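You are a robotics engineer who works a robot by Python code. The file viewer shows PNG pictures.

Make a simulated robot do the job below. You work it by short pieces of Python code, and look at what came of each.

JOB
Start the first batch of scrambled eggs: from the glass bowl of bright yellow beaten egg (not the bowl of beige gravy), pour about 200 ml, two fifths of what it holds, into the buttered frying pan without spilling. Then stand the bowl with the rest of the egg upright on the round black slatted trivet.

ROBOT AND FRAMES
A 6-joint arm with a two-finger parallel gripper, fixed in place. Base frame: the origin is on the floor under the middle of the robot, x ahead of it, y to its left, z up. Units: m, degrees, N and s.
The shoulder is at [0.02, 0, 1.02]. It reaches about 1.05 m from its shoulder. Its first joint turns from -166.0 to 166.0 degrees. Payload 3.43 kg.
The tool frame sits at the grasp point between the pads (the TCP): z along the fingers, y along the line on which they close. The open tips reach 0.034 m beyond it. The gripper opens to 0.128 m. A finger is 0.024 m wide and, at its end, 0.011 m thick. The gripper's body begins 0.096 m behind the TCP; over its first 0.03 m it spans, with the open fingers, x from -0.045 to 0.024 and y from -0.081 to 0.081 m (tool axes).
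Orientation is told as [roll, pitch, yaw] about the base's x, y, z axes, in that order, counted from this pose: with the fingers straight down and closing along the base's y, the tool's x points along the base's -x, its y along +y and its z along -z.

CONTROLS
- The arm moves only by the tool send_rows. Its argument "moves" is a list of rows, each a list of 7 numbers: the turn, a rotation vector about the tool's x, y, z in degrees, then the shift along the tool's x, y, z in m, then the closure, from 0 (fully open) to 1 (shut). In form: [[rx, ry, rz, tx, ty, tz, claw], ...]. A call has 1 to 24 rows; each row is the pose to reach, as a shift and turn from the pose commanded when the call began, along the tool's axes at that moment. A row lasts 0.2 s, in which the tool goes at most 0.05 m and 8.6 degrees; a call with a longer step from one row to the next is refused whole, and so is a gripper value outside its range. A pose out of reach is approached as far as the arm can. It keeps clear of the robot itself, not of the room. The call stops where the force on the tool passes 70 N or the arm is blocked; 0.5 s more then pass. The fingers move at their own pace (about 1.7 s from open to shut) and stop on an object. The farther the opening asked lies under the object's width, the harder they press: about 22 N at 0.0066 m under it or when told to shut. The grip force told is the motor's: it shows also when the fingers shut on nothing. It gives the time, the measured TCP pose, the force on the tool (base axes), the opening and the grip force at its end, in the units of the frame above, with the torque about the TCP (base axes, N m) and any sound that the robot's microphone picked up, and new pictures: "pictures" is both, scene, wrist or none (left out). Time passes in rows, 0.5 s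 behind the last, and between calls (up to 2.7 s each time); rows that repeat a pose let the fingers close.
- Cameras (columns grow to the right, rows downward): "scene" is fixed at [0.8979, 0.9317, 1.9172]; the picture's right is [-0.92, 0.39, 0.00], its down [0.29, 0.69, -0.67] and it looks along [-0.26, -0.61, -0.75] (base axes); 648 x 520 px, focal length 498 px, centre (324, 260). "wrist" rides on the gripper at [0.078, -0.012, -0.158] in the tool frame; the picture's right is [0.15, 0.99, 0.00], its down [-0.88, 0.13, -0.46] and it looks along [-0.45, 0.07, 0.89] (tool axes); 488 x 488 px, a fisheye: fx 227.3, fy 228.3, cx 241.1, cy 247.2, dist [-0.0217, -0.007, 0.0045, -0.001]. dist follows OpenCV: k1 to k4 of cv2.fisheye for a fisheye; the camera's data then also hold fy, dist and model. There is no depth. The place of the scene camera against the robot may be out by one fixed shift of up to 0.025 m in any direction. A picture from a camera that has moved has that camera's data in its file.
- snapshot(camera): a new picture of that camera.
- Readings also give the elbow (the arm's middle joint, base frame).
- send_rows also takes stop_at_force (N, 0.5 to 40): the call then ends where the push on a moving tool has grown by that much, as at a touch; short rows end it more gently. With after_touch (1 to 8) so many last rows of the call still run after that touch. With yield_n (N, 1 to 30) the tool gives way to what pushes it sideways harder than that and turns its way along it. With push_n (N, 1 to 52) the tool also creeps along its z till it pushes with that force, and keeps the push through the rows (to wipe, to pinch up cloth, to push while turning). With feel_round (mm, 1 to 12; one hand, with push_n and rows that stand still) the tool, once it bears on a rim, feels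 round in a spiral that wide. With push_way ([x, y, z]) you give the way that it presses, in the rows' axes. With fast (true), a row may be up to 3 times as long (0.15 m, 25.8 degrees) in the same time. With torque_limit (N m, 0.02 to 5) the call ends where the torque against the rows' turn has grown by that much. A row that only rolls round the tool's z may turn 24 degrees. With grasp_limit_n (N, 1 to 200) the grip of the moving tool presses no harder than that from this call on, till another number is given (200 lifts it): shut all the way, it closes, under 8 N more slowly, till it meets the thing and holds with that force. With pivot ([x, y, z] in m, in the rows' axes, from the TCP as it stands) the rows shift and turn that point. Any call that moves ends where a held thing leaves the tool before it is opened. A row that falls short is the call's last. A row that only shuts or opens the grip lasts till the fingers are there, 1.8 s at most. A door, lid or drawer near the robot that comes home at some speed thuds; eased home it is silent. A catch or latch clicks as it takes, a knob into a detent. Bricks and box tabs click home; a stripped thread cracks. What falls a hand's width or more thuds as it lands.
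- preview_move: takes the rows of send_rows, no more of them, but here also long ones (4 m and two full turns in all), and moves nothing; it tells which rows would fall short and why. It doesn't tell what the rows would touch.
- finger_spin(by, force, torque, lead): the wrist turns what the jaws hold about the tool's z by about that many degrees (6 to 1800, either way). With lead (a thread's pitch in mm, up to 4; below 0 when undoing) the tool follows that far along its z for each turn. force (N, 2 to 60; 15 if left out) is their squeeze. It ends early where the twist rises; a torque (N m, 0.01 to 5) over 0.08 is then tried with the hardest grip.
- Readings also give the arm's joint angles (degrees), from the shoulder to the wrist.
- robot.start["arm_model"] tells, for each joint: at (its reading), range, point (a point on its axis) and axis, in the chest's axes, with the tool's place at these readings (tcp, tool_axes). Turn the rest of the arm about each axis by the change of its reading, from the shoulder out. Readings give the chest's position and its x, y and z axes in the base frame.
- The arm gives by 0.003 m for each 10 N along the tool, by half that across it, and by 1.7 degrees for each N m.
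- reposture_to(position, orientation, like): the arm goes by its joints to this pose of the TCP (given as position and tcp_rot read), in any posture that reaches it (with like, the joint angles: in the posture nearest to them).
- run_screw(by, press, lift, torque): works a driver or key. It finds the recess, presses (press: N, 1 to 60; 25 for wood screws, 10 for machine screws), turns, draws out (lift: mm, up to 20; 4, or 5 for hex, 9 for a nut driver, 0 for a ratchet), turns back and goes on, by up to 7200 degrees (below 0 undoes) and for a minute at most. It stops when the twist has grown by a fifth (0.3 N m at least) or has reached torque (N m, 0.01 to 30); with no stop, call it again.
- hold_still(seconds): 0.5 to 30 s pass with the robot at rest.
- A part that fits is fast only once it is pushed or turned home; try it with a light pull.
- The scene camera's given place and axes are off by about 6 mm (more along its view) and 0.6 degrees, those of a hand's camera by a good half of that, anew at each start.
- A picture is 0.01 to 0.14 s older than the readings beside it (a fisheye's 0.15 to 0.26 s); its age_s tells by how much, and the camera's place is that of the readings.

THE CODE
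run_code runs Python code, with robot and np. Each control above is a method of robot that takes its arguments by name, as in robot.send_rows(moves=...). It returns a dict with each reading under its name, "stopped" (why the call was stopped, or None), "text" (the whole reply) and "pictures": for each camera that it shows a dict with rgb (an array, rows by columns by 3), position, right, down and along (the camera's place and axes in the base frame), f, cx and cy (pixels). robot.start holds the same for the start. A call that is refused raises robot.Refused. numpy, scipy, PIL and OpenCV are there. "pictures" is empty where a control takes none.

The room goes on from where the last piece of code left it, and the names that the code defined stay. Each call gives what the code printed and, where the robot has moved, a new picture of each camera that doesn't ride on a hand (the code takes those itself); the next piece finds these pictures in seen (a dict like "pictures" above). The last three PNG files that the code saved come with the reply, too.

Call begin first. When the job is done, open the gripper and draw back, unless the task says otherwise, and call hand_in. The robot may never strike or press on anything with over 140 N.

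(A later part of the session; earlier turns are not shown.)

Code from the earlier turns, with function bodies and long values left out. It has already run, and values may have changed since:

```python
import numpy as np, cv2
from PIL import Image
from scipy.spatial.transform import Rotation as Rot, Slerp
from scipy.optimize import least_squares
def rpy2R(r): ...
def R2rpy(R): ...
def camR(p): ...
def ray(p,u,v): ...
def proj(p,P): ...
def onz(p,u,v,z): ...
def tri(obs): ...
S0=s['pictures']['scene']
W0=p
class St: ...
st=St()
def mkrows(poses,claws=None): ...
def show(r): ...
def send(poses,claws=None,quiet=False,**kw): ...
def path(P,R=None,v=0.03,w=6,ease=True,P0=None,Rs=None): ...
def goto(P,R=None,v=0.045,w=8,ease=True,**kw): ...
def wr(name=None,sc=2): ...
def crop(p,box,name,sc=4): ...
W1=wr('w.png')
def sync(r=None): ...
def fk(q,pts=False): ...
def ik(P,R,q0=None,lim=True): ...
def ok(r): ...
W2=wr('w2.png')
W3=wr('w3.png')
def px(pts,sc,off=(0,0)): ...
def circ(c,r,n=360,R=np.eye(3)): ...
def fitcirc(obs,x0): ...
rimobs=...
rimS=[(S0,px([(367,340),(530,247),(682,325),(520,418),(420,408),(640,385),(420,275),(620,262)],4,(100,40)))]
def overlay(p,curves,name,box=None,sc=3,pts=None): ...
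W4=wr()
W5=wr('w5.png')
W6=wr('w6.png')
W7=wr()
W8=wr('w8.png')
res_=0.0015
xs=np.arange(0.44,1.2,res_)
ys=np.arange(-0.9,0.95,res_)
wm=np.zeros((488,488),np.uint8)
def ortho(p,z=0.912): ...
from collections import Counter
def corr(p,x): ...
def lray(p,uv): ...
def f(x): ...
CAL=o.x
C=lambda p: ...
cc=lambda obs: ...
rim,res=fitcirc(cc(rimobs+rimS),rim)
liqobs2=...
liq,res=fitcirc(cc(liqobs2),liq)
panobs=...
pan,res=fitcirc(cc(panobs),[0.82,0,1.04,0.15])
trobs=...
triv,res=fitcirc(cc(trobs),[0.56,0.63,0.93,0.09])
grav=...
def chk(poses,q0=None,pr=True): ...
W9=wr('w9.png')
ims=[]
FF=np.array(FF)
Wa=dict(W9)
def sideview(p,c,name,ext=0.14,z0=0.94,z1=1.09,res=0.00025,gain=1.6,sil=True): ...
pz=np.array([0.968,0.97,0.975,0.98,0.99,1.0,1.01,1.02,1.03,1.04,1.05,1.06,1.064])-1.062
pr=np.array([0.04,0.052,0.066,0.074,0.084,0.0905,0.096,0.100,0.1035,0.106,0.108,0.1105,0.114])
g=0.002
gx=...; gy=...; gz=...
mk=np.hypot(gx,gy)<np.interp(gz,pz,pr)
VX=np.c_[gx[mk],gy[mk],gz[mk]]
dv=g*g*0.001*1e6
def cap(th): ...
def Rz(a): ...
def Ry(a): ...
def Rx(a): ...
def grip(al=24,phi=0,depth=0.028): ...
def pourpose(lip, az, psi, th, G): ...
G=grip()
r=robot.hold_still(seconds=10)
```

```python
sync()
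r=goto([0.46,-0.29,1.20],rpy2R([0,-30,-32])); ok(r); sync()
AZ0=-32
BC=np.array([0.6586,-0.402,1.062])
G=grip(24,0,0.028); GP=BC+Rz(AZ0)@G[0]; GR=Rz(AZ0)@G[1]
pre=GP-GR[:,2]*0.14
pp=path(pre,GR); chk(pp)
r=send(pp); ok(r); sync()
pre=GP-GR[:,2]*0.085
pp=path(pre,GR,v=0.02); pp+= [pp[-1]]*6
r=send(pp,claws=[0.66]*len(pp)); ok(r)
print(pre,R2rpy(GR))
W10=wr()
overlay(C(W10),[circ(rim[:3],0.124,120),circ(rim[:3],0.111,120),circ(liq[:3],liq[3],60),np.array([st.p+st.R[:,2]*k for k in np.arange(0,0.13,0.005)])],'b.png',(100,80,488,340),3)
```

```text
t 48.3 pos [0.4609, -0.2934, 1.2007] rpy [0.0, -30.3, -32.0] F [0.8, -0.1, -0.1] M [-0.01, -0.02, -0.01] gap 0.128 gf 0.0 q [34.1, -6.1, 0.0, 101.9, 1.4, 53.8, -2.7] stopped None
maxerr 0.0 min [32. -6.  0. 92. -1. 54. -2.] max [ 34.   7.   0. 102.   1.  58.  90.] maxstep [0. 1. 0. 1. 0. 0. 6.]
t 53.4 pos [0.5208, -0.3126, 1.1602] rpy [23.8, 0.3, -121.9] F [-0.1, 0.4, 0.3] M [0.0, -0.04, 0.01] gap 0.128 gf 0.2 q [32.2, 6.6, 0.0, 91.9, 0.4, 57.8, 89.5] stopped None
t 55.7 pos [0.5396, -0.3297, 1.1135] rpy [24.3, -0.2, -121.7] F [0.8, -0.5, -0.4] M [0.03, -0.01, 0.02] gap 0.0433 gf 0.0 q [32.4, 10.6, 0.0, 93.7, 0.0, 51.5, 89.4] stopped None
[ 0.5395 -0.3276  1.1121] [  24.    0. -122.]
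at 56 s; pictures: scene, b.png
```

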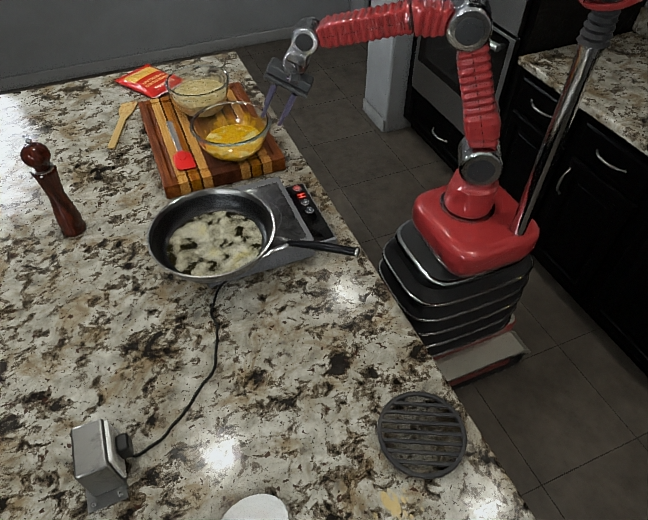

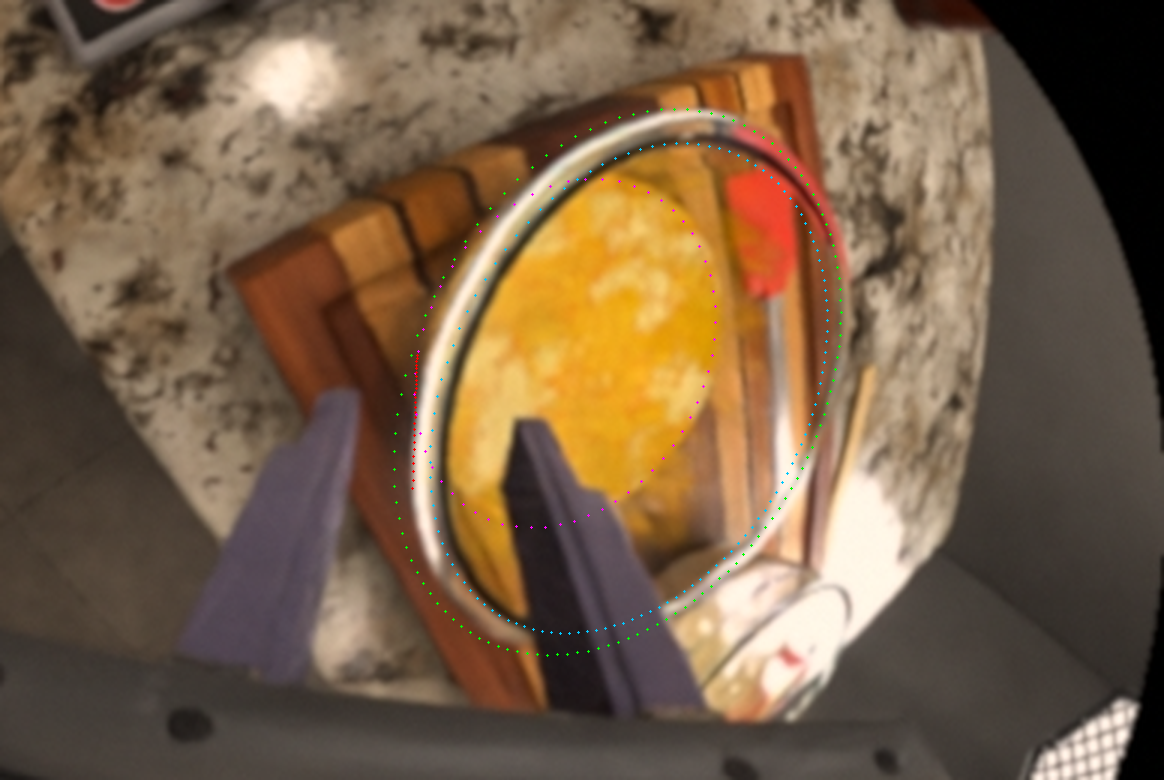

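```python
r=robot.hold_still(seconds=0.5); sync(r); show(r)
W10=wr()
views=[S0,W0,W1,W2,W3,W4,W5,W6,W7,W8,W9,W10]
wm0=wm.copy()
O=[ortho(C(v),CAL[12]) for v in views[:-1]]
wm=wm0.copy(); cv2.fillPoly(wm,[np.array([(155,310),(200,205),(290,210),(345,320)])],0); O.append(ortho(C(W10),CAL[12])); wm=wm0
def clear(p,x,y):
    # line of sight to the counter point free of board/hob/pan/bowls
    o=np.array(p['position']); P=np.array([x,y,CAL[12]])
    for a in np.linspace(0,0.6,25):
        Q=P+(o-P)*a
        if 0.50<Q[0]<0.90 and -0.84<Q[1]<0.15 and Q[2]<0.99 and not(-0.28<Q[1]<-0.21): return False
        for c_,r_ in ((pan,0.18),(rim,0.15),(grav,0.13)):
            if np.hypot(*(Q-c_[:3])[:2])<r_ and Q[2]<1.08: return False
    return True
M=[];h=15;sr=8
for a in range(len(views)):
  for b in range(a+1,len(views)):
    stp=12 if b>=10 else 25
    for i in range(h+sr,len(xs)-h-sr,stp):
      for j in range(h+sr,len(ys)-h-sr,stp):
        if not(O[a][1][i-h:i+h+1,j-h:j+h+1].all() and O[b][1][i-h:i+h+1,j-h:j+h+1].all()): continue
        x,y=xs[i],ys[j]
        c=cv2.matchTemplate(O[b][0][i-h-sr:i+h+sr+1,j-h-sr:j+h+sr+1],O[a][0][i-h:i+h+1,j-h:j+h+1],cv2.TM_CCOEFF_NORMED)
        k=np.unravel_index(c.argmax(),c.shape)
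        if c.max()<0.75 or min(k)==0 or max(k)==2*sr: continue
        if not(clear(views[a],x,y) and clear(views[b],x,y)): continue
        di=0.5*(c[k[0]-1,k[1]]-c[k[0]+1,k[1]])/(c[k[0]-1,k[1]]-2*c[k]+c[k[0]+1,k[1]])
        dj=0.5*(c[k[0],k[1]-1]-c[k[0],k[1]+1])/(c[k[0],k[1]-1]-2*c[k]+c[k[0],k[1]+1])
        M.append((a,b,proj(C(views[a]),[x,y,CAL[12]])[0],proj(C(views[b]),[x+(k[0]-sr+di)*res_,y+(k[1]-sr+dj)*res_,CAL[12]])[0]))
print(len(M),Counter((m[0],m[1]) for m in M if m[1]>=10))
LM=[(a,b,lray(views[a],ua),lray(views[b],ub)) for a,b,ua,ub in M]
A_=np.array([m[0] for m in LM]);B_=np.array([m[1] for m in LM]);DA=np.array([m[2] for m in LM]);DB=np.array([m[3] for m in LM])
def f(x):
    V=[corr(v,x) for v in views]; Rs=np.array([camR(v) for v in V]); Ps=np.array([v['position'] for v in V])
    def hit(I,D):
        d=np.einsum('nij,nj->ni',Rs[I],D); return Ps[I]+d*((x[12]-Ps[I][:,2])/d[:,2])[:,None]
    e=(hit(A_,DA)-hit(B_,DB))[:,:2].ravel()/0.002
    return np.r_[e,x[0:3]/0.006*.5,x[3:6]/0.003*.5,x[6:9]/0.01*.5,x[9:12]/0.015*.5]
o=least_squares(f,CAL,loss='soft_l1',x_scale=0.01); CAL=o.x
print(np.degrees(CAL[:3]),CAL[3:6],np.degrees(CAL[6:9]),CAL[9:12],CAL[12]); print(np.median(abs(o.fun[:-12]))*2, np.median(abs(o.fun[:-12].reshape(-1,2)[B_==11]))*2)
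def tool(pts): return st.p+np.array(pts)@st.R.T
gp=r['finger_gap']/2
fing=tool([[x,y,z] for y in(-gp,gp) for x in(-0.012,0.012) for z in np.arange(-0.03,0.035,0.004)])
overlay(C(W10),[circ(rim[:3],0.124,120),circ(rim[:3],0.111,120),circ(liq[:3],liq[3],60),fing],'b.png',(150,100,400,320),4)
```

```text
t 56.2 pos [0.5396, -0.3297, 1.1135] rpy [24.3, -0.2, -121.7] F [-0.3, 0.0, -0.1] M [0.0, 0.0, 0.03] gap 0.0433 gf 0.0 q [32.4, 10.6, 0.0, 93.7, 0.0, 51.5, 89.4] stopped None
1686 Counter({(5, 10): 86, (2, 10): 83, (5, 11): 83, (2, 11): 75, (4, 10): 69, (3, 10): 61, (4, 11): 42, (3, 11): 35, (10, 11): 35, (1, 10): 30, (7, 11): 30, (6, 11): 21, (0, 11): 20, (0, 10): 5, (1, 11): 3, (6, 10): 3})
[-0.1508  0.1961 -0.1955] [-0.0035  0.0002  0.0087] [ 0.1895 -0.2498 -0.0473] [-0.0086  0.0106 -0.0029] 0.9154446678449693
0.7411546031035054 0.7376145058324152
at 56 s; pictures: scene, b.png
```

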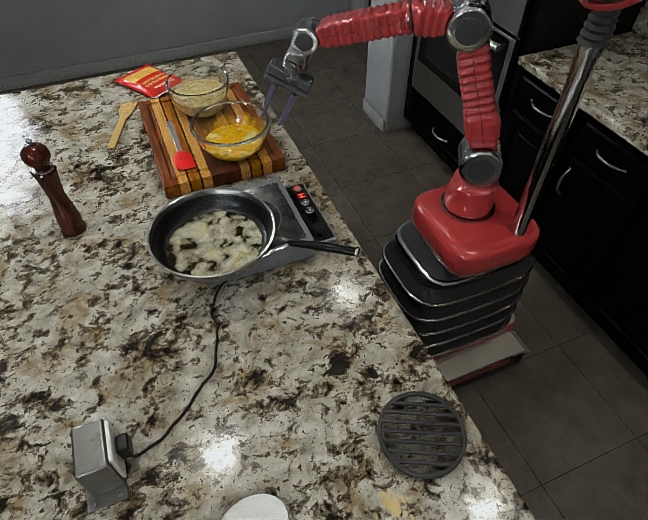

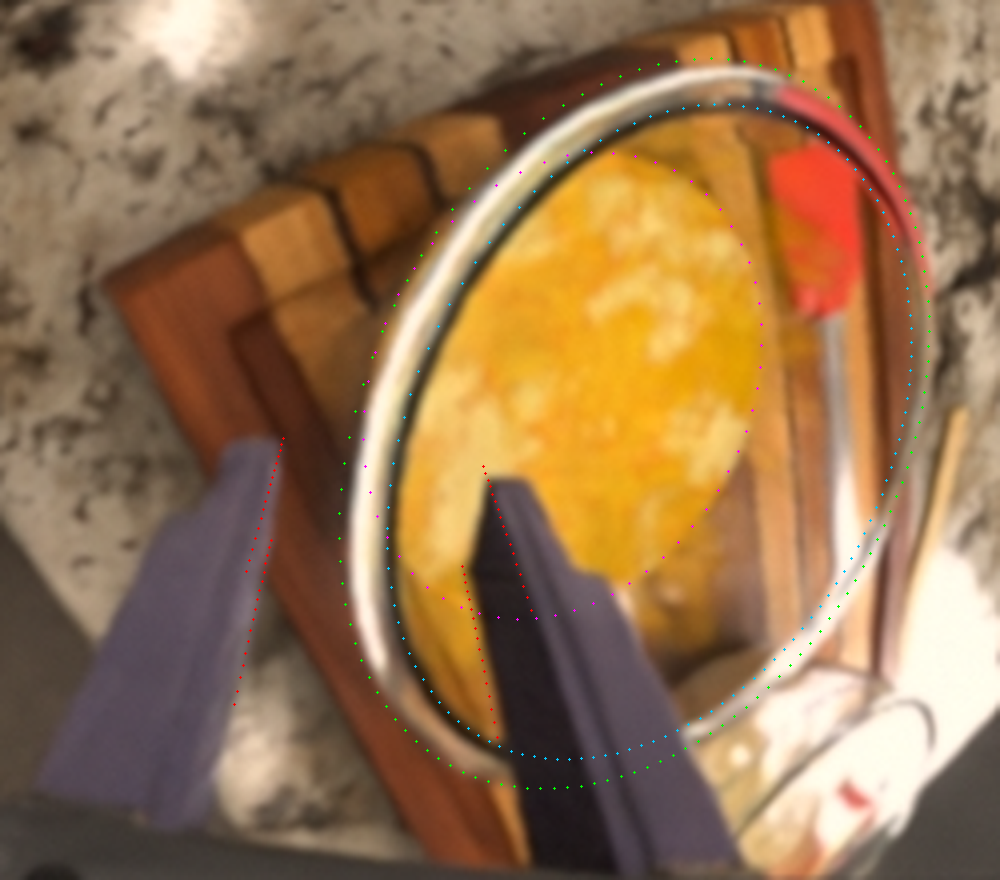

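```python
r10=[(W10,px([(374,520),(395,372),(472,238),(602,121),(730,89),(850,137),(921,310),(905,480),(800,660),(400,690),(480,760)],4,(150,100)))]
rim,res=fitcirc(cc(rimobs+rimS+r10*2),rim); print('rim',rim,res)
def radii(p,pts,c): return np.array([np.hypot(*(onz(p,*q,c[2])-c[:3])[:2]) for q in pts])
print('outer',radii(C(W10),px([(350,520),(372,365),(450,225),(590,103),(730,66),(935,330)],4,(150,100)),rim))
print('inner',radii(C(W10),px([(400,520),(420,385),(495,250),(615,140),(730,113),(890,220),(912,350)],4,(150,100)),rim))
l10=[(W10,px([(620,152),(710,205),(760,320),(745,440),(690,530),(640,578),(440,590)],4,(150,100)))]
liq,res=fitcirc(cc(liqobs2+l10),liq); print('liq',liq,res)
pan,res=fitcirc(cc(panobs),pan); print('pan',pan)
triv,res=fitcirc(cc(trobs),triv); print('trivet',triv)
BC=rim[:3].copy()
G=grip(24,0,0.028); GP=BC+Rz(AZ0)@G[0]; GR=Rz(AZ0)@G[1]
print(GP)
r=send(path(GP-GR[:,2]*0.075,GR,v=0.01)); sync()
r=send(path(GP-GR[:,2]*0.02,GR,v=0.008,ease=False),stop_at_force=4); print(r['text']); sync()
W11=wr()
fing=tool([[x,y,z] for y in(-gp,gp) for x in(-0.012,0.012) for z in np.arange(-0.03,0.035,0.004)])
overlay(C(W11),[circ(rim[:3],0.124,120),circ(rim[:3],0.111,120),circ(liq[:3],liq[3],60),fing],'b.png',(150,80,440,330),4)
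```

```text
rim [ 0.6599 -0.4052  1.0626  0.1187] [-0.9 -1.3 -0.5 -0.3 -0.2 -0.3 -0.2  2.4  0.5 -0.4  0.1 -0.7 -0.2  0.1
  0.8 -0.6  0.6  0.2  1.   0.1 -1.5 -0.7 -0.1 -0.1  0.7 -0.4  0.6  0.6
  0.2 -0.8 -1.   1.7  0.5  0.1 -0.5  0.1 -0.8  0.9  1.1  0.6 -1.  -1.
  1.7  0.5  0.1 -0.5  0.1 -0.8  0.9  1.1  0.6 -1. ]
outer [0.1241 0.1269 0.1259 0.1245 0.1248 0.1259]
inner [0.1104 0.113  0.1124 0.1126 0.1113 0.1119 0.109 ]
liq [ 0.66   -0.4049  0.9993  0.0898] [ 0.3 -0.9  0.2 -0.6 -0.1 -1.3  0.9  1.2  0.7  0.5  0.2 -1.2 -0.2  1.7
 -0.3 -0.4  0.6 -0.2 -0.2 -0.3 -0.8  1.8  0.   2.3  1.7 -1.  -0.9 -0.4
 -0.9 -0.6 -1. ]
pan [0.8266 0.0087 1.0392 0.1554]
trivet [0.5696 0.6292 0.9295 0.0904]
[ 0.5702 -0.3491  1.0351]
t 57.0 pos [0.5441, -0.3335, 1.1026] rpy [23.7, -0.2, -122.4] F [-0.1, 0.0, 0.0] M [-0.01, -0.04, 0.01] gap 0.0433 gf 0.2 q [32.4, 11.9, 0.0, 93.3, -0.4, 51.1, 90.1] stopped None
t 59.7 pos [0.563, -0.3423, 1.0549] rpy [24.2, 0.2, -121.8] F [-0.3, 0.0, -0.4] M [-0.02, 0.01, -0.01] gap 0.0433 gf 0.0 q [32.5, 16.2, 0.0, 94.7, 0.7, 45.0, 89.1] stopped None
time: 59.7
position: [0.563, -0.3423, 1.0549]
tcp_rot: [24.2, 0.2, -121.8]
contact_force: [-0.3, 0.0, -0.4]
moment: [-0.02, 0.01, -0.01]
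finger_gap: 0.0433
grasp_force: 0.0
joint angles: [32.5, 16.2, 0.0, 94.7, 0.7, 45.0, 89.1]
elbow: [0.1477, -0.0835, 1.3892]
joints allow a turn about the tool's z of: [80.0, -260.0]
chest position: [-0.0001, 0.0004, 1.0187]
chest axes: [[1.0, 0.0, -0.0003], [0.0, 1.0, 0.0], [0.0003, 0.0, 1.0]]
at 60 s; pictures: scene, b.png
```

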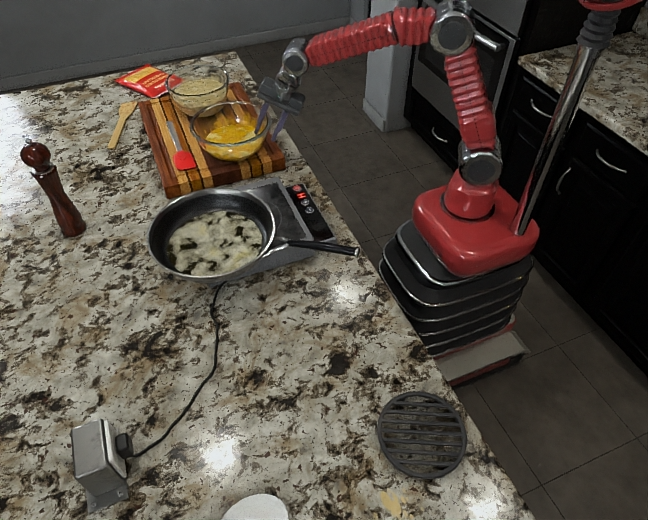

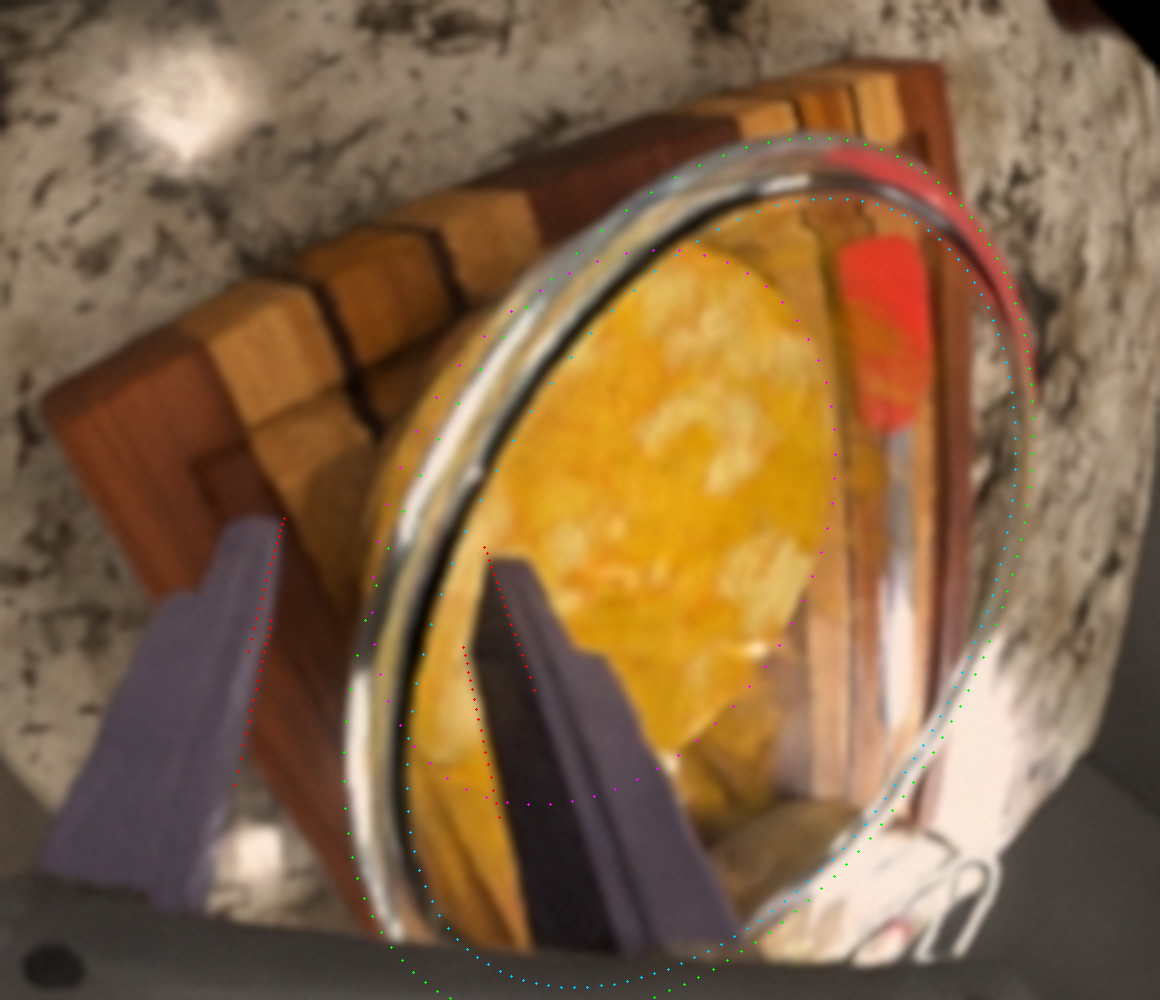

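```python
import re
def hold(t,pr=True):
    r=robot.hold_still(seconds=t); st.last=r
    if pr: print('t',r['time'],'pos',r['position'],'rpy',r['tcp_rot'],'meanF',r.get('mean force'),'M',r['moment'],'gap',r['finger_gap'],'gf',r['grasp_force'],r.get('sound',''))
    return r
r=send(path(GP,GR,v=0.005,ease=False),stop_at_force=4)
r=hold(3); print(list(r.keys()))
for gpv in (0.028,0.020,0.016):
    r=send([(st.p,st.R)]*4,claws=[1-gpv/0.128]*4)
    hold(1.5)
W12=wr()
gp=st.last['finger_gap']/2
fing=tool([[x,y,z] for y in(-gp,gp) for x in(-0.012,0.012) for z in np.arange(-0.03,0.035,0.004)])
overlay(C(W12),[circ(rim[:3],0.125,120),circ(rim[:3],0.112,120),circ(liq[:3],liq[3],60),fing],'b.png',(150,80,440,330),4)
```

```text
t 61.1 pos [0.5694, -0.3497, 1.0339] rpy [24.2, 0.2, -121.8] F [0.5, -0.1, 0.1] M [-0.01, -0.02, -0.01] gap 0.0433 gf 0.0 q [32.8, 18.3, 0.0, 94.7, 0.9, 42.9, 88.5] stopped None
t 64.1 pos [0.5694, -0.3497, 1.034] rpy [24.2, 0.2, -121.8] meanF [0.21, -0.09, -0.1] M [0.0, 0.0, 0.01] gap 0.0433 gf 0.1 
['stopped', 'text', 'time', 'position', 'tcp_rot', 'contact_force', 'mean force', 'moment', 'finger_gap', 'grasp_force', 'joint angles', 'elbow', 'chest position', 'chest axes', 'pictures']
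t 65.5 pos [0.5692, -0.3497, 1.0334] rpy [24.1, -0.3, -121.9] F [0.8, -0.6, 0.5] M [0.01, -0.01, 0.03] gap 0.0284 gf 0.0 q [32.6, 18.2, 0.0, 94.9, 0.1, 42.7, 89.2] stopped None
t 67.0 pos [0.5692, -0.3497, 1.0334] rpy [24.1, -0.3, -121.9] meanF [0.02, -0.07, -0.09] M [0.02, 0.01, 0.0] gap 0.0284 gf 0.2 
t 68.4 pos [0.5695, -0.3497, 1.0337] rpy [24.0, -0.3, -121.9] F [-0.1, -0.1, 0.4] M [0.03, -0.03, 0.04] gap 0.0206 gf 0.1 q [32.6, 18.2, 0.0, 94.8, 0.1, 42.8, 89.2] stopped None
t 69.9 pos [0.5695, -0.3497, 1.0337] rpy [24.0, -0.3, -121.9] meanF [-0.11, -0.12, -0.23] M [-0.01, 0.0, -0.02] gap 0.0206 gf 0.0 
t 71.3 pos [0.5696, -0.3508, 1.0343] rpy [24.0, -0.2, -121.8] F [3.0, -2.5, -0.4] M [0.04, 0.09, 0.06] gap 0.0172 gf 1.8 q [32.5, 18.4, 0.0, 94.6, 0.0, 43.0, 89.2] stopped None
t 72.8 pos [0.5696, -0.3508, 1.0343] rpy [24.0, -0.2, -121.8] meanF [3.36, -1.46, 0.37] M [0.07, 0.11, 0.08] gap 0.0172 gf 1.4
at 73 s; pictures: scene, b.png
```

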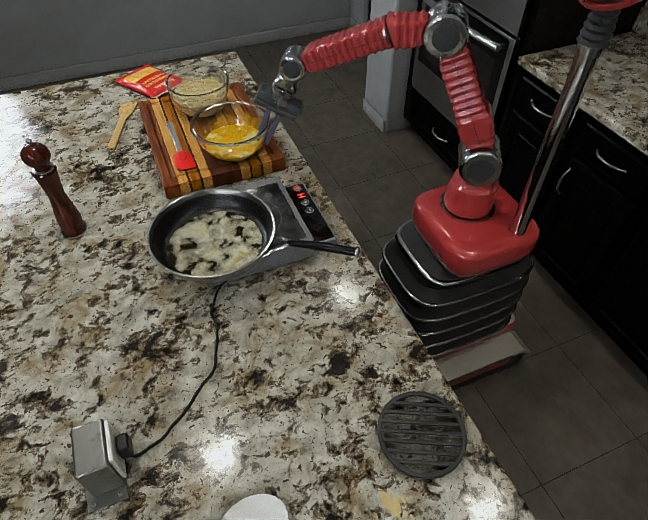

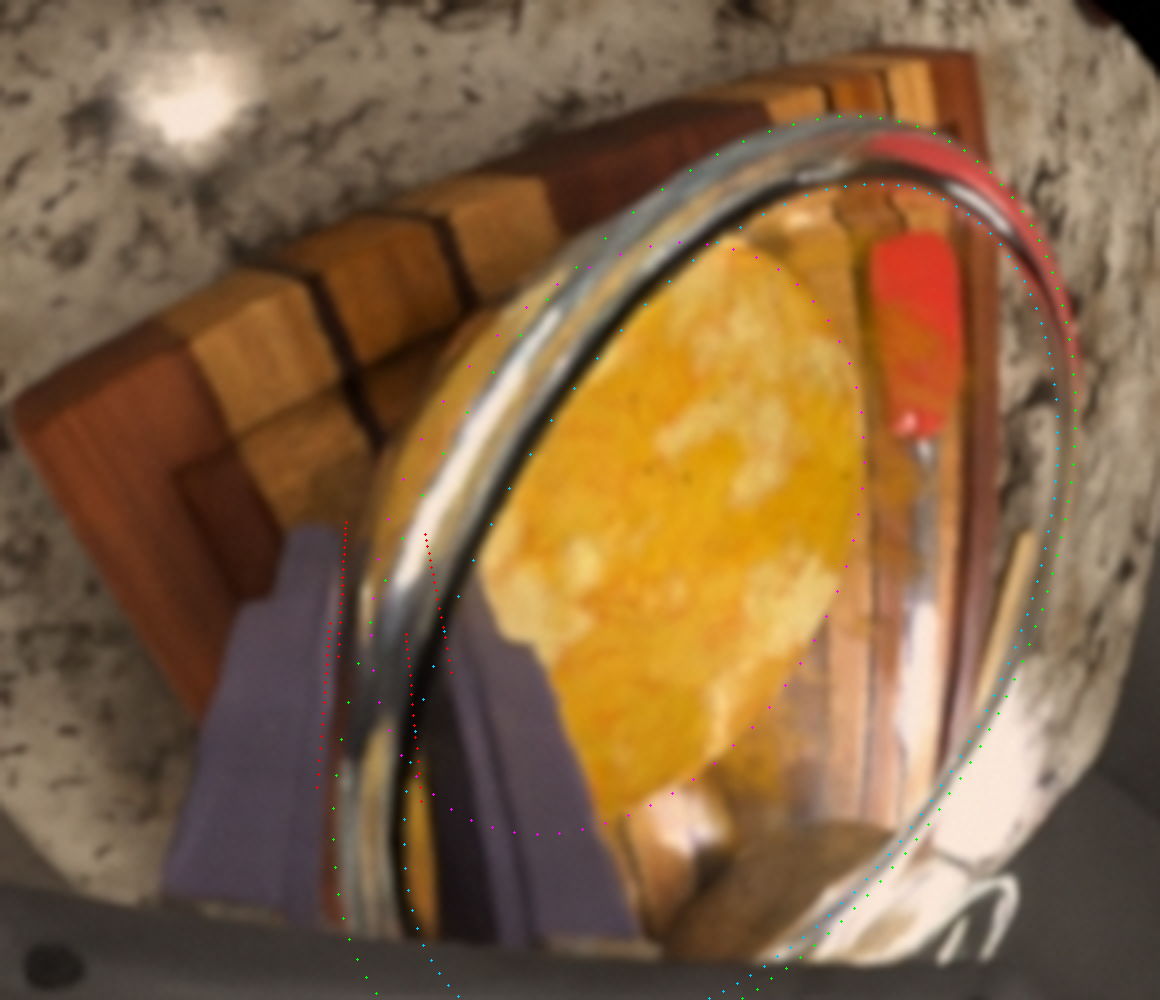

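```python
def ft(r):
    R=rpy2R(r['tcp_rot']); print('   tool F',(R.T@np.array(r.get('mean force',r['contact_force']))).round(2),'tool M',(R.T@np.array(r['moment'])).round(2))
P=st.p+st.R[:,1]*0.0025
r=send([(P,st.R)]*4,claws=[st.claw]*2+[1-0.012/0.128]*2,quiet=True); ft(hold(1.5))
r=send([(P,st.R)]*4,claws=[1-0.008/0.128]*4,quiet=True); ft(hold(1.5))
```

```text
t 76.0 pos [0.5714, -0.3509, 1.0353] rpy [23.6, -0.2, -121.8] meanF [-3.51, 2.81, 0.09] M [-0.1, -0.04, 0.06] gap 0.0152 gf 11.0 
   tool F [ 0.54 -4.05 -1.87] tool M [-0.09 -0.03 -0.08]
t 78.7 pos [0.5716, -0.3506, 1.0352] rpy [23.6, -0.3, -121.8] meanF [-3.82, 2.41, 0.15] M [-0.03, 0.02, 0.07] gap 0.0152 gf 21.9 
   tool F [ 0.03 -4.08 -1.95] tool M [ 0.   -0.   -0.08]
at 79 s; pictures: scene
```

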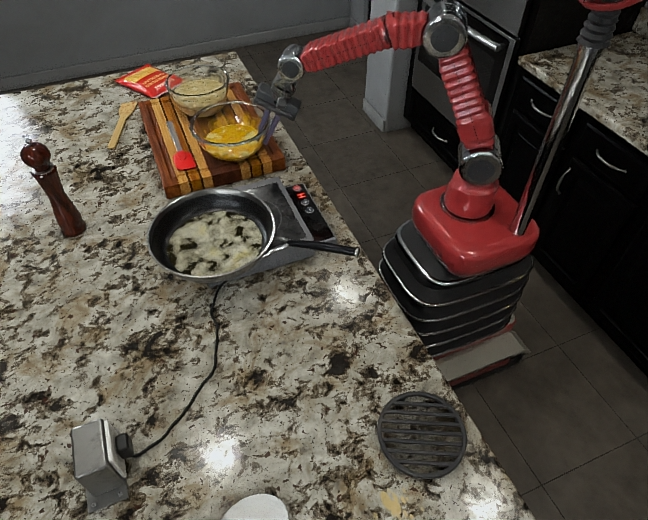

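```python
r=send([(st.p,st.R)]*2,claws=[1.0]*2,quiet=True); r=hold(0.5)
W13=wr(); TP0=np.array(r['position']); TR0=rpy2R(r['tcp_rot'])
Bt=TR0.T@(BC-TP0); BRt=TR0.T@Rz(AZ0)   # bowl in tool frame
def bowlpose(r=None):
    r=r or st.last; R=rpy2R(r['tcp_rot']); return np.array(r['position'])+R@Bt,R@BRt
def ov(p,name,box=(150,60,460,330),sc=4,extra=[]):
    c,Rb=bowlpose(); overlay(C(p),[circ(c,0.125,120,Rb),circ(c,0.112,120,Rb)]+extra,name,box,sc)
for i in range(4):
    r=send(path(st.p+[0,0,0.004],v=0.002,ease=False),quiet=True); r=hold(1.5); ft(r)
    if r['finger_gap']>0.019: break
W14=wr(); ov(W14,'b.png')
```

```text
t 79.8 pos [0.5716, -0.3506, 1.0352] rpy [23.6, -0.3, -121.8] meanF [-3.32, 2.58, 0.06] M [-0.1, -0.04, 0.04] gap 0.0152 gf 22.2 
t 82.2 pos [0.5721, -0.3498, 1.035] rpy [23.1, -0.2, -121.9] meanF [-2.35, 1.26, -4.23] M [0.19, 0.37, -0.01] gap 0.0156 gf 22.7 
   tool F [-0.16 -4.11  2.85] tool M [ 0.41 -0.03 -0.01]
t 84.6 pos [0.5723, -0.3518, 1.039] rpy [22.3, 0.0, -121.9] meanF [0.66, -0.29, -10.9] M [0.51, 0.84, 0.0] gap 0.0156 gf 21.5 
   tool F [ 0.1  -3.48 10.36] tool M [ 0.98 -0.01 -0.  ]
t 87.0 pos [0.5714, -0.3505, 1.0421] rpy [21.6, -0.3, -121.9] meanF [0.12, 0.23, -13.73] M [0.72, 1.27, 0.01] gap 0.0157 gf 21.6 
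   tool F [ 0.33 -5.07 12.76] tool M [ 1.46 -0.05 -0.04]
t 90.3 pos [0.5719, -0.3507, 1.0502] rpy [23.6, -0.2, -121.9] meanF [-2.27, 1.61, -0.19] M [0.09, 0.09, 0.0] gap 0.0151 gf 22.0 
   tool F [ 0.17 -2.62 -0.94] tool M [0.12 0.03 0.01]
at 90 s; pictures: scene, b.png
```

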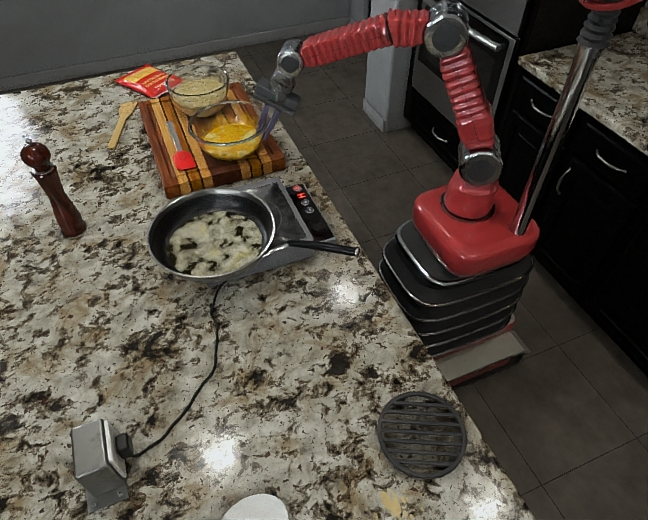

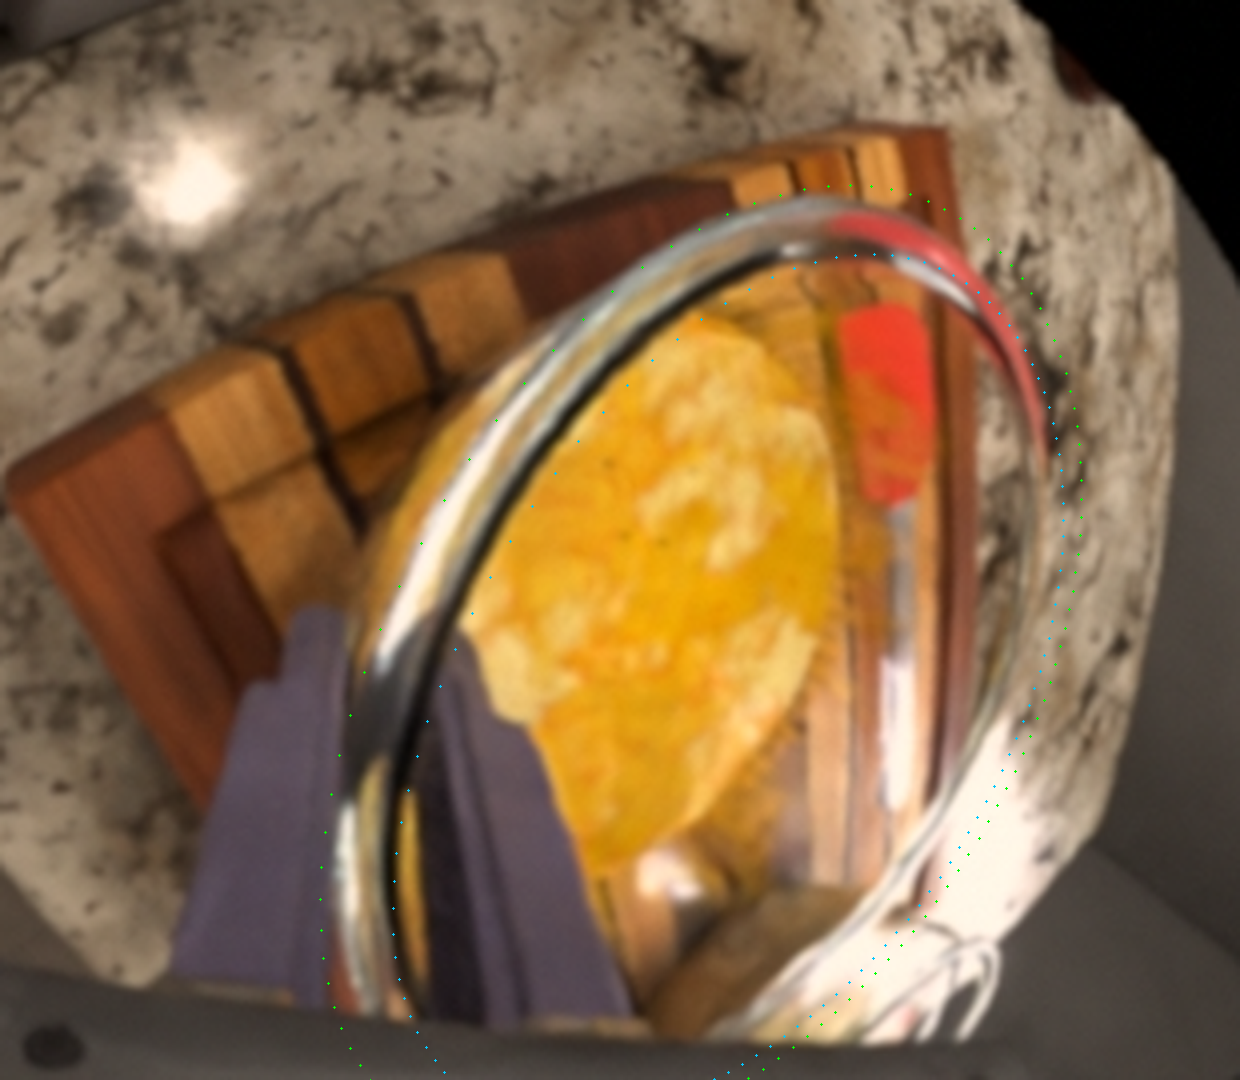

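```python
print(st.last['text'])
r=hold(3); ft(r)
W15=wr()
pts=px([(370,960),(358,830),(400,660),(470,490),(600,335),(720,245),(830,222),(950,270),(1025,400),(1040,520),(1000,710),(900,860),(790,985)],4,(150,60))
def fitcirc5(obs,x0,rad=0.1187):
    def f(x):
        out=[]
        for p,pts in obs:
            uv=proj(p,circ(x[:3],rad,1500,Rot.from_rotvec([x[3],x[4],0]).as_matrix()))
            for q in pts:
                d=np.linalg.norm(uv-q,axis=1); i=d.argmin()
                t=uv[(i+1)%1499]-uv[i-1]; t/=np.linalg.norm(t)+1e-9
                out.append(t[0]*(q-uv[i])[1]-t[1]*(q-uv[i])[0])
        return np.array(out)
    x0=np.array(x0,float); o=least_squares(lambda d:f(x0+d),np.zeros(5),jac='3-point',x_scale=0.01); x=x0+o.x
    return x[:3],np.degrees(x[3:]),o.fun.round(1)
print(fitcirc5([(C(W15),pts)],[*BC,0,0]),BC)
Sx=robot.snapshot(camera='scene')['pictures']['scene']
overlay(C(Sx),[circ(BC,0.1187,60)],'a.png',(160,60,320,200),7)
overlay(C(W15),[circ(BC,0.125,120),circ(BC,0.112,120),circ(liq[:3],liq[3],60)],'b.png',(150,60,460,330),4)
```

```text
time: 90.3
position: [0.5719, -0.3507, 1.0502]
tcp_rot: [23.6, -0.2, -121.9]
contact_force: [-2.8, 1.8, 0.1]
mean force: [-2.27, 1.61, -0.19]
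moment: [0.09, 0.09, 0.0]
finger_gap: 0.0151
grasp_force: 22.0
joint angles: [32.5, 18.3, 0.0, 92.3, 0.1, 45.9, 89.2]
elbow: [0.1583, -0.0889, 1.3839]
chest position: [-0.0001, 0.0004, 1.0187]
chest axes: [[1.0, 0.0, -0.0003], [0.0, 1.0, 0.0], [0.0003, 0.0, 1.0]]
t 93.3 pos [0.572, -0.3507, 1.0501] rpy [23.6, -0.2, -121.9] meanF [-2.27, 1.6, 0.08] M [0.06, 0.09, -0.02] gap 0.0151 gf 21.7 
   tool F [ 0.16 -2.51 -1.18] tool M [ 0.11 -0.    0.02]
(array([ 0.6657, -0.4086,  1.0619]), array([1.2894, 0.1448]), array([ 0.5,  0.1, -1.4,  0.9, -0.5,  0.8,  0.1, -0.7, -0.5,  0.7,  1.6,
       -1.7,  0.1])) [ 0.6599 -0.4052  1.0626]
at 93 s; pictures: scene, a.png, b.png
```

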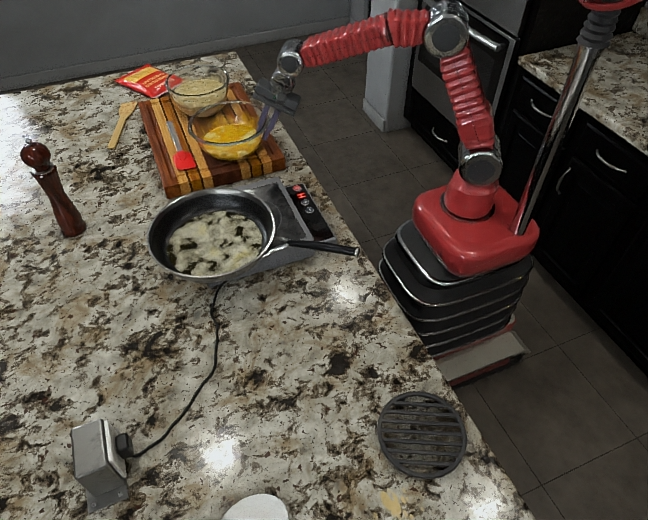

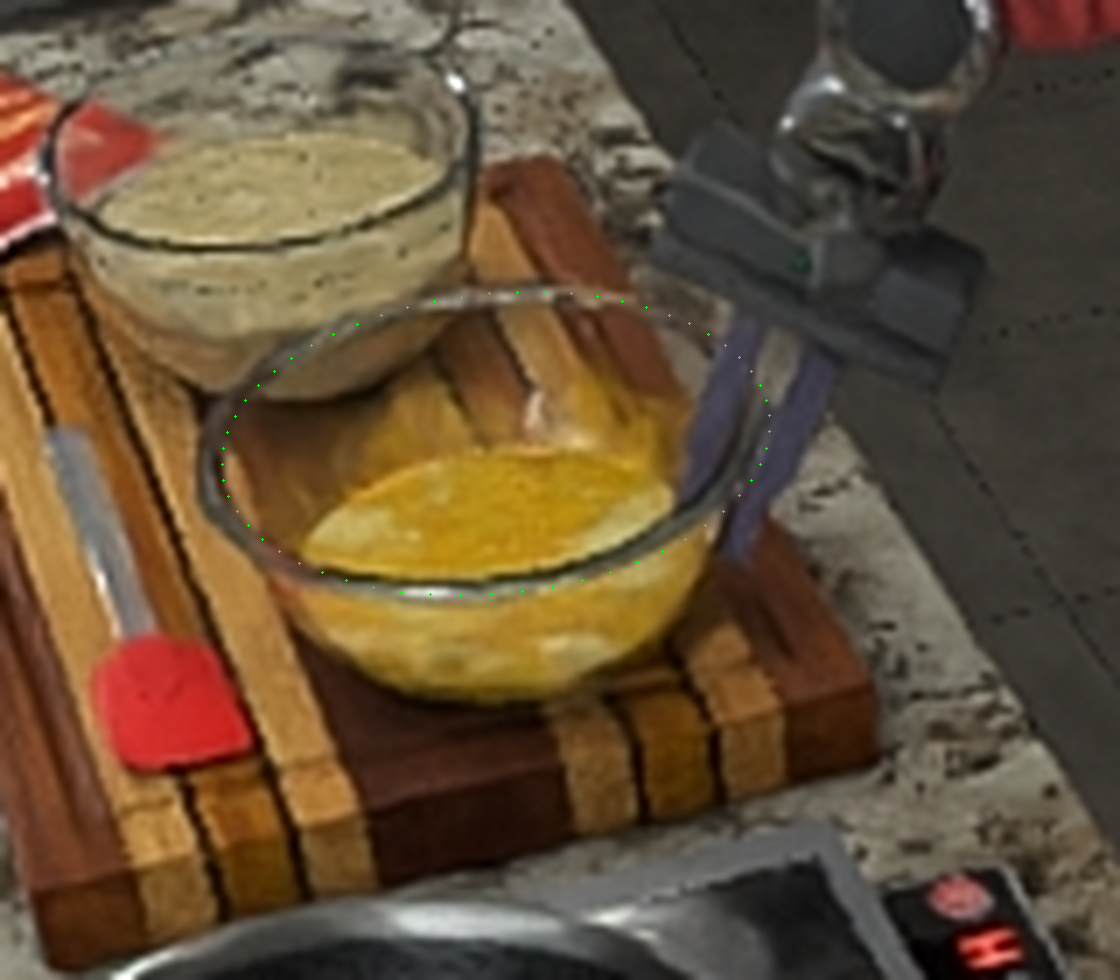

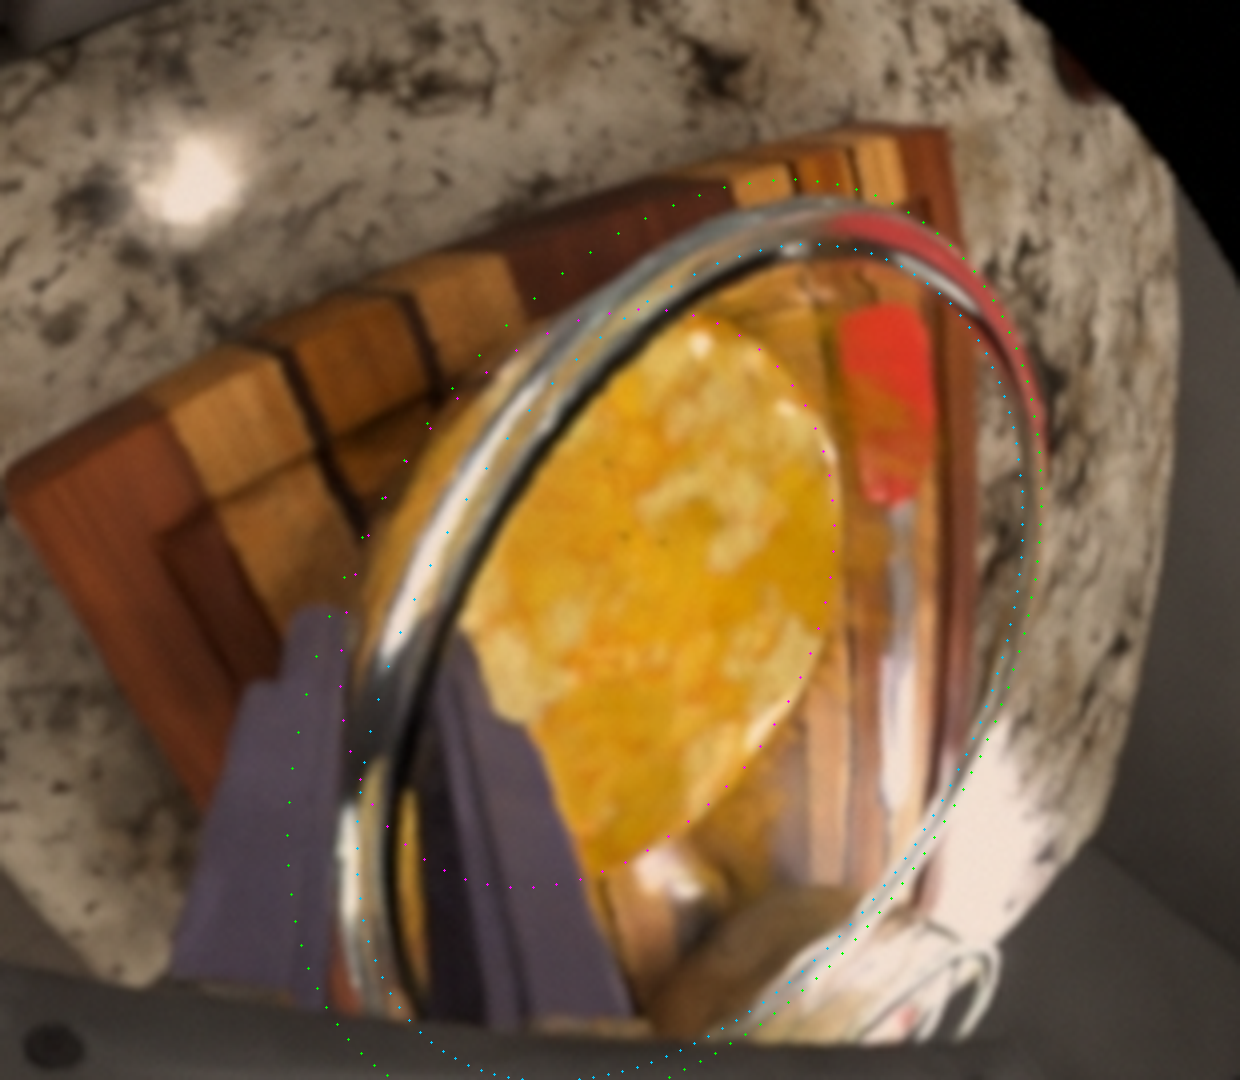

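```python
sync()
r=send([(st.p,st.R)]*4,claws=[1-0.046/0.128]*4); sync()
r=send(path(st.p-st.R[:,2]*0.06,v=0.015)); sync()
BC=np.array([0.6657,-0.4086,1.0626])
def grip2(al,nc,dtip):
    a=np.radians(al); z=np.array([np.sin(a),0,-np.cos(a)]); x=np.array([0,1.,0]); y=np.cross(z,x)
    # bowl frame, origin at the rim centre (z=1.0626); nc measured from z=1.0
    P=np.array([0,0,-0.0626])-y*nc+z*(dtip-0.034)
    return P,np.c_[x,y,z]
G=grip2(38,0.063,-0.0415); print(G[0])
GP=BC+Rz(AZ0)@G[0]; GR=Rz(AZ0)@G[1]
pp=path(GP-GR[:,2]*0.095,GR,v=0.01,w=4); chk(pp+[(GP,GR)])
r=send(pp); r=hold(1); sync()
W16=wr()
gp=st.last['finger_gap']/2
fing=tool([[x,y,z] for y in(-gp,gp) for x in(-0.012,0.012) for z in np.arange(-0.03,0.035,0.004)])
overlay(C(W16),[circ(BC,0.125,120),circ(BC,0.112,120),circ([*BC[:2],0.9995],liq[3],60),fing],'b.png',(150,80,420,330),4)
```

```text
t 94.9 pos [0.5717, -0.3516, 1.0518] rpy [24.0, -0.1, -121.9] F [-1.1, 0.1, 0.2] M [-0.01, 0.02, 0.02] gap 0.0463 gf 0.1 q [32.5, 18.2, 0.0, 92.5, 0.2, 45.3, 89.2] stopped None
t 96.8 pos [0.5499, -0.3393, 1.1056] rpy [24.0, -0.1, -121.9] F [-0.5, -0.2, -0.1] M [0.0, 0.01, 0.0] gap 0.0463 gf 0.1 q [32.6, 13.0, 0.0, 91.7, 0.3, 51.3, 89.1] stopped None
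[-0.0961  0.     -0.0419]
maxerr 0.0 min [33.  4.  0. 93.  0. 21. 89.] max [ 33.  16.   0. 109.   1.  50.  89.] maxstep [ 0. 12.  0.  4.  0.  8.  0.]
t 98.3 pos [0.5375, -0.3258, 1.0968] rpy [37.8, 0.2, -122.3] F [0.4, -0.2, -0.2] M [-0.03, -0.05, 0.0] gap 0.0463 gf 0.0 q [32.4, 4.4, 0.0, 108.3, 0.5, 29.4, 89.6] stopped None
t 99.3 pos [0.5372, -0.326, 1.0967] rpy [37.8, 0.2, -122.2] meanF [0.08, 0.17, 0.13] M [-0.03, -0.03, 0.04] gap 0.0463 gf 0.0
at 99 s; pictures: scene, b.png
```

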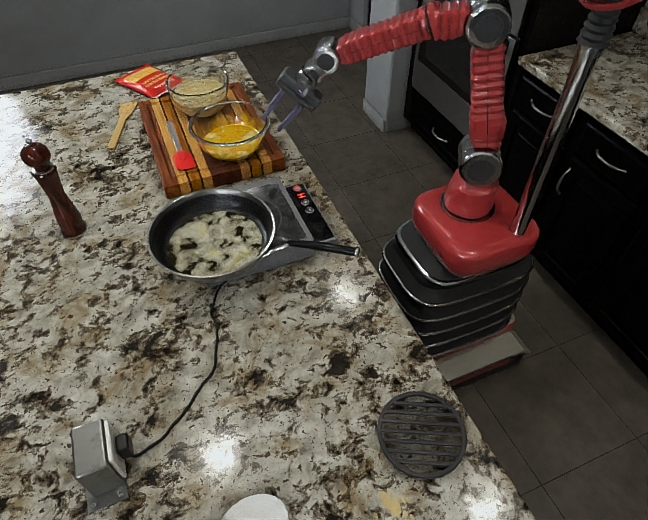

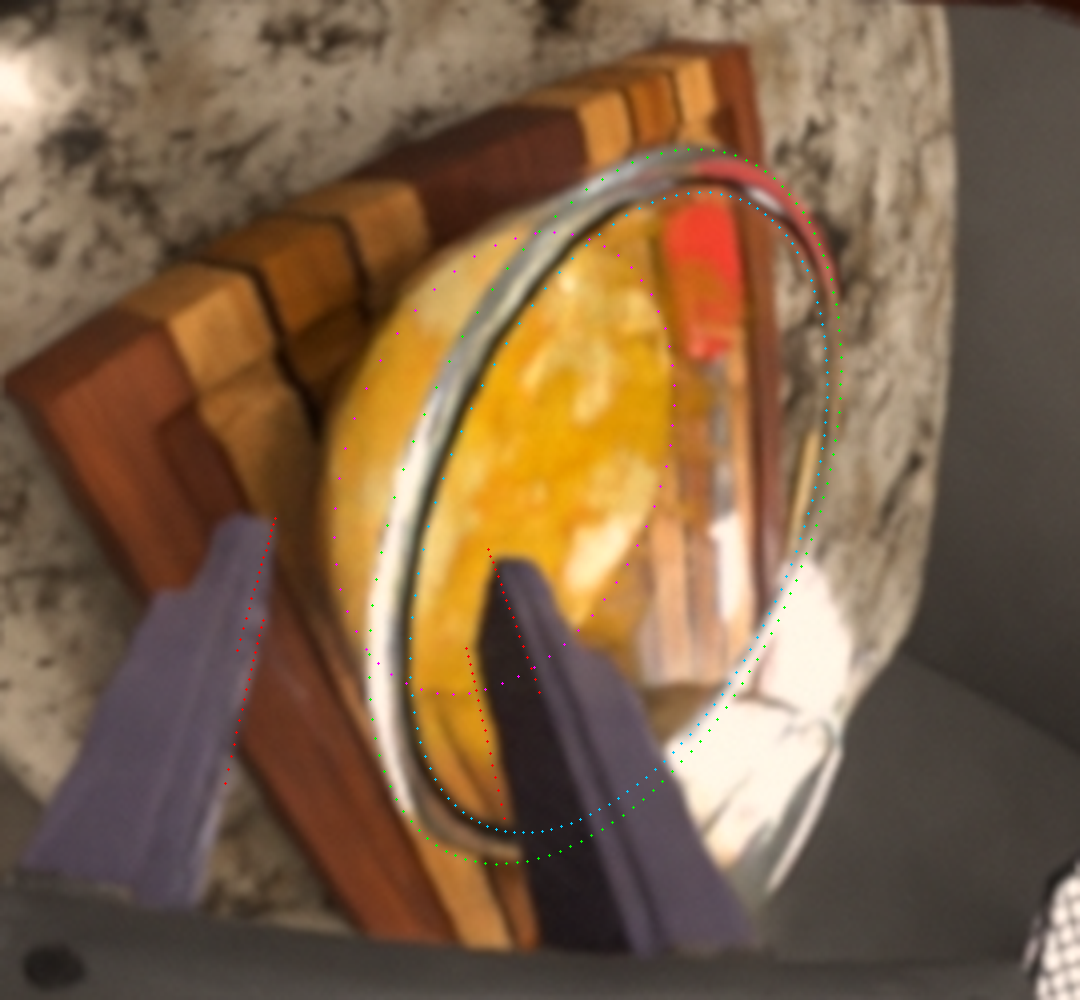

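```python
r=send(path(GP-GR[:,2]*0.085,GR,v=0.005,ease=False),quiet=True); sync()
r=send(path(GP-GR[:,2]*0.015,GR,v=0.005,ease=False),stop_at_force=3); sync()
r=send(path(GP,GR,v=0.004,ease=False),stop_at_force=3)
def rel(r):
    d=Rz(AZ0).T@(np.array(r['position'])-BC); return d.round(4)
r=hold(1); ft(r); print(rel(r),G[0])
for gpv in (0.039,0.035,0.031):
    r=send([(st.p,st.R)]*3,claws=[1-gpv/0.128]*3,quiet=True)
    r=hold(1.5); ft(r)
    if np.linalg.norm(r['mean force'])>2 or r['grasp_force']>2: break
W17=wr()
gp=st.last['finger_gap']/2
fing=tool([[x,y,z] for y in(-gp,gp) for x in(-0.012,0.012) for z in np.arange(-0.03,0.035,0.004)])
overlay(C(W17),[circ(BC,0.125,120),circ(BC,0.112,120),circ([*BC[:2],0.9995],liq[3],60),fing],'b.png',(170,70,460,330),4)
```

```text
t 103.5 pos [0.5767, -0.3523, 1.0326] rpy [38.1, 0.2, -121.7] F [0.3, -1.3, -0.5] M [0.01, 0.02, -0.01] gap 0.0463 gf 0.0 q [32.5, 14.0, 0.0, 105.8, 1.7, 22.0, 88.0] stopped None
t 104.7 pos [0.5853, -0.3569, 1.0207] rpy [38.2, 0.4, -122.1] F [0.8, 0.2, -0.4] M [-0.01, -0.03, 0.0] gap 0.0463 gf 0.0 q [32.3, 15.9, 0.0, 104.9, 0.8, 21.0, 89.4] stopped None
t 105.7 pos [0.585, -0.357, 1.0209] rpy [38.2, 0.3, -122.1] meanF [-0.2, 0.07, 0.02] M [0.0, -0.02, 0.01] gap 0.0463 gf 0.1 
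   tool F [-0.05 -0.15 -0.14] tool M [-0.02  0.01 -0.  ]
[-0.0958  0.001  -0.0417] [-0.0961  0.     -0.0419]
t 108.4 pos [0.5855, -0.357, 1.0237] rpy [38.2, 0.3, -122.1] meanF [0.08, 0.0, -0.06] M [-0.04, -0.01, -0.03] gap 0.0394 gf 0.0 
   tool F [0.04 0.02 0.09] tool M [-0.03 -0.04  0.01]
t 111.1 pos [0.5854, -0.3573, 1.0214] rpy [38.0, 0.1, -122.3] meanF [-1.9, 0.81, -1.86] M [0.07, 0.06, 0.04] gap 0.0359 gf 1.9 
   tool F [-0.33 -2.75  0.21] tool M [ 0.09  0.05 -0.01]
at 111 s; pictures: scene, b.png
```

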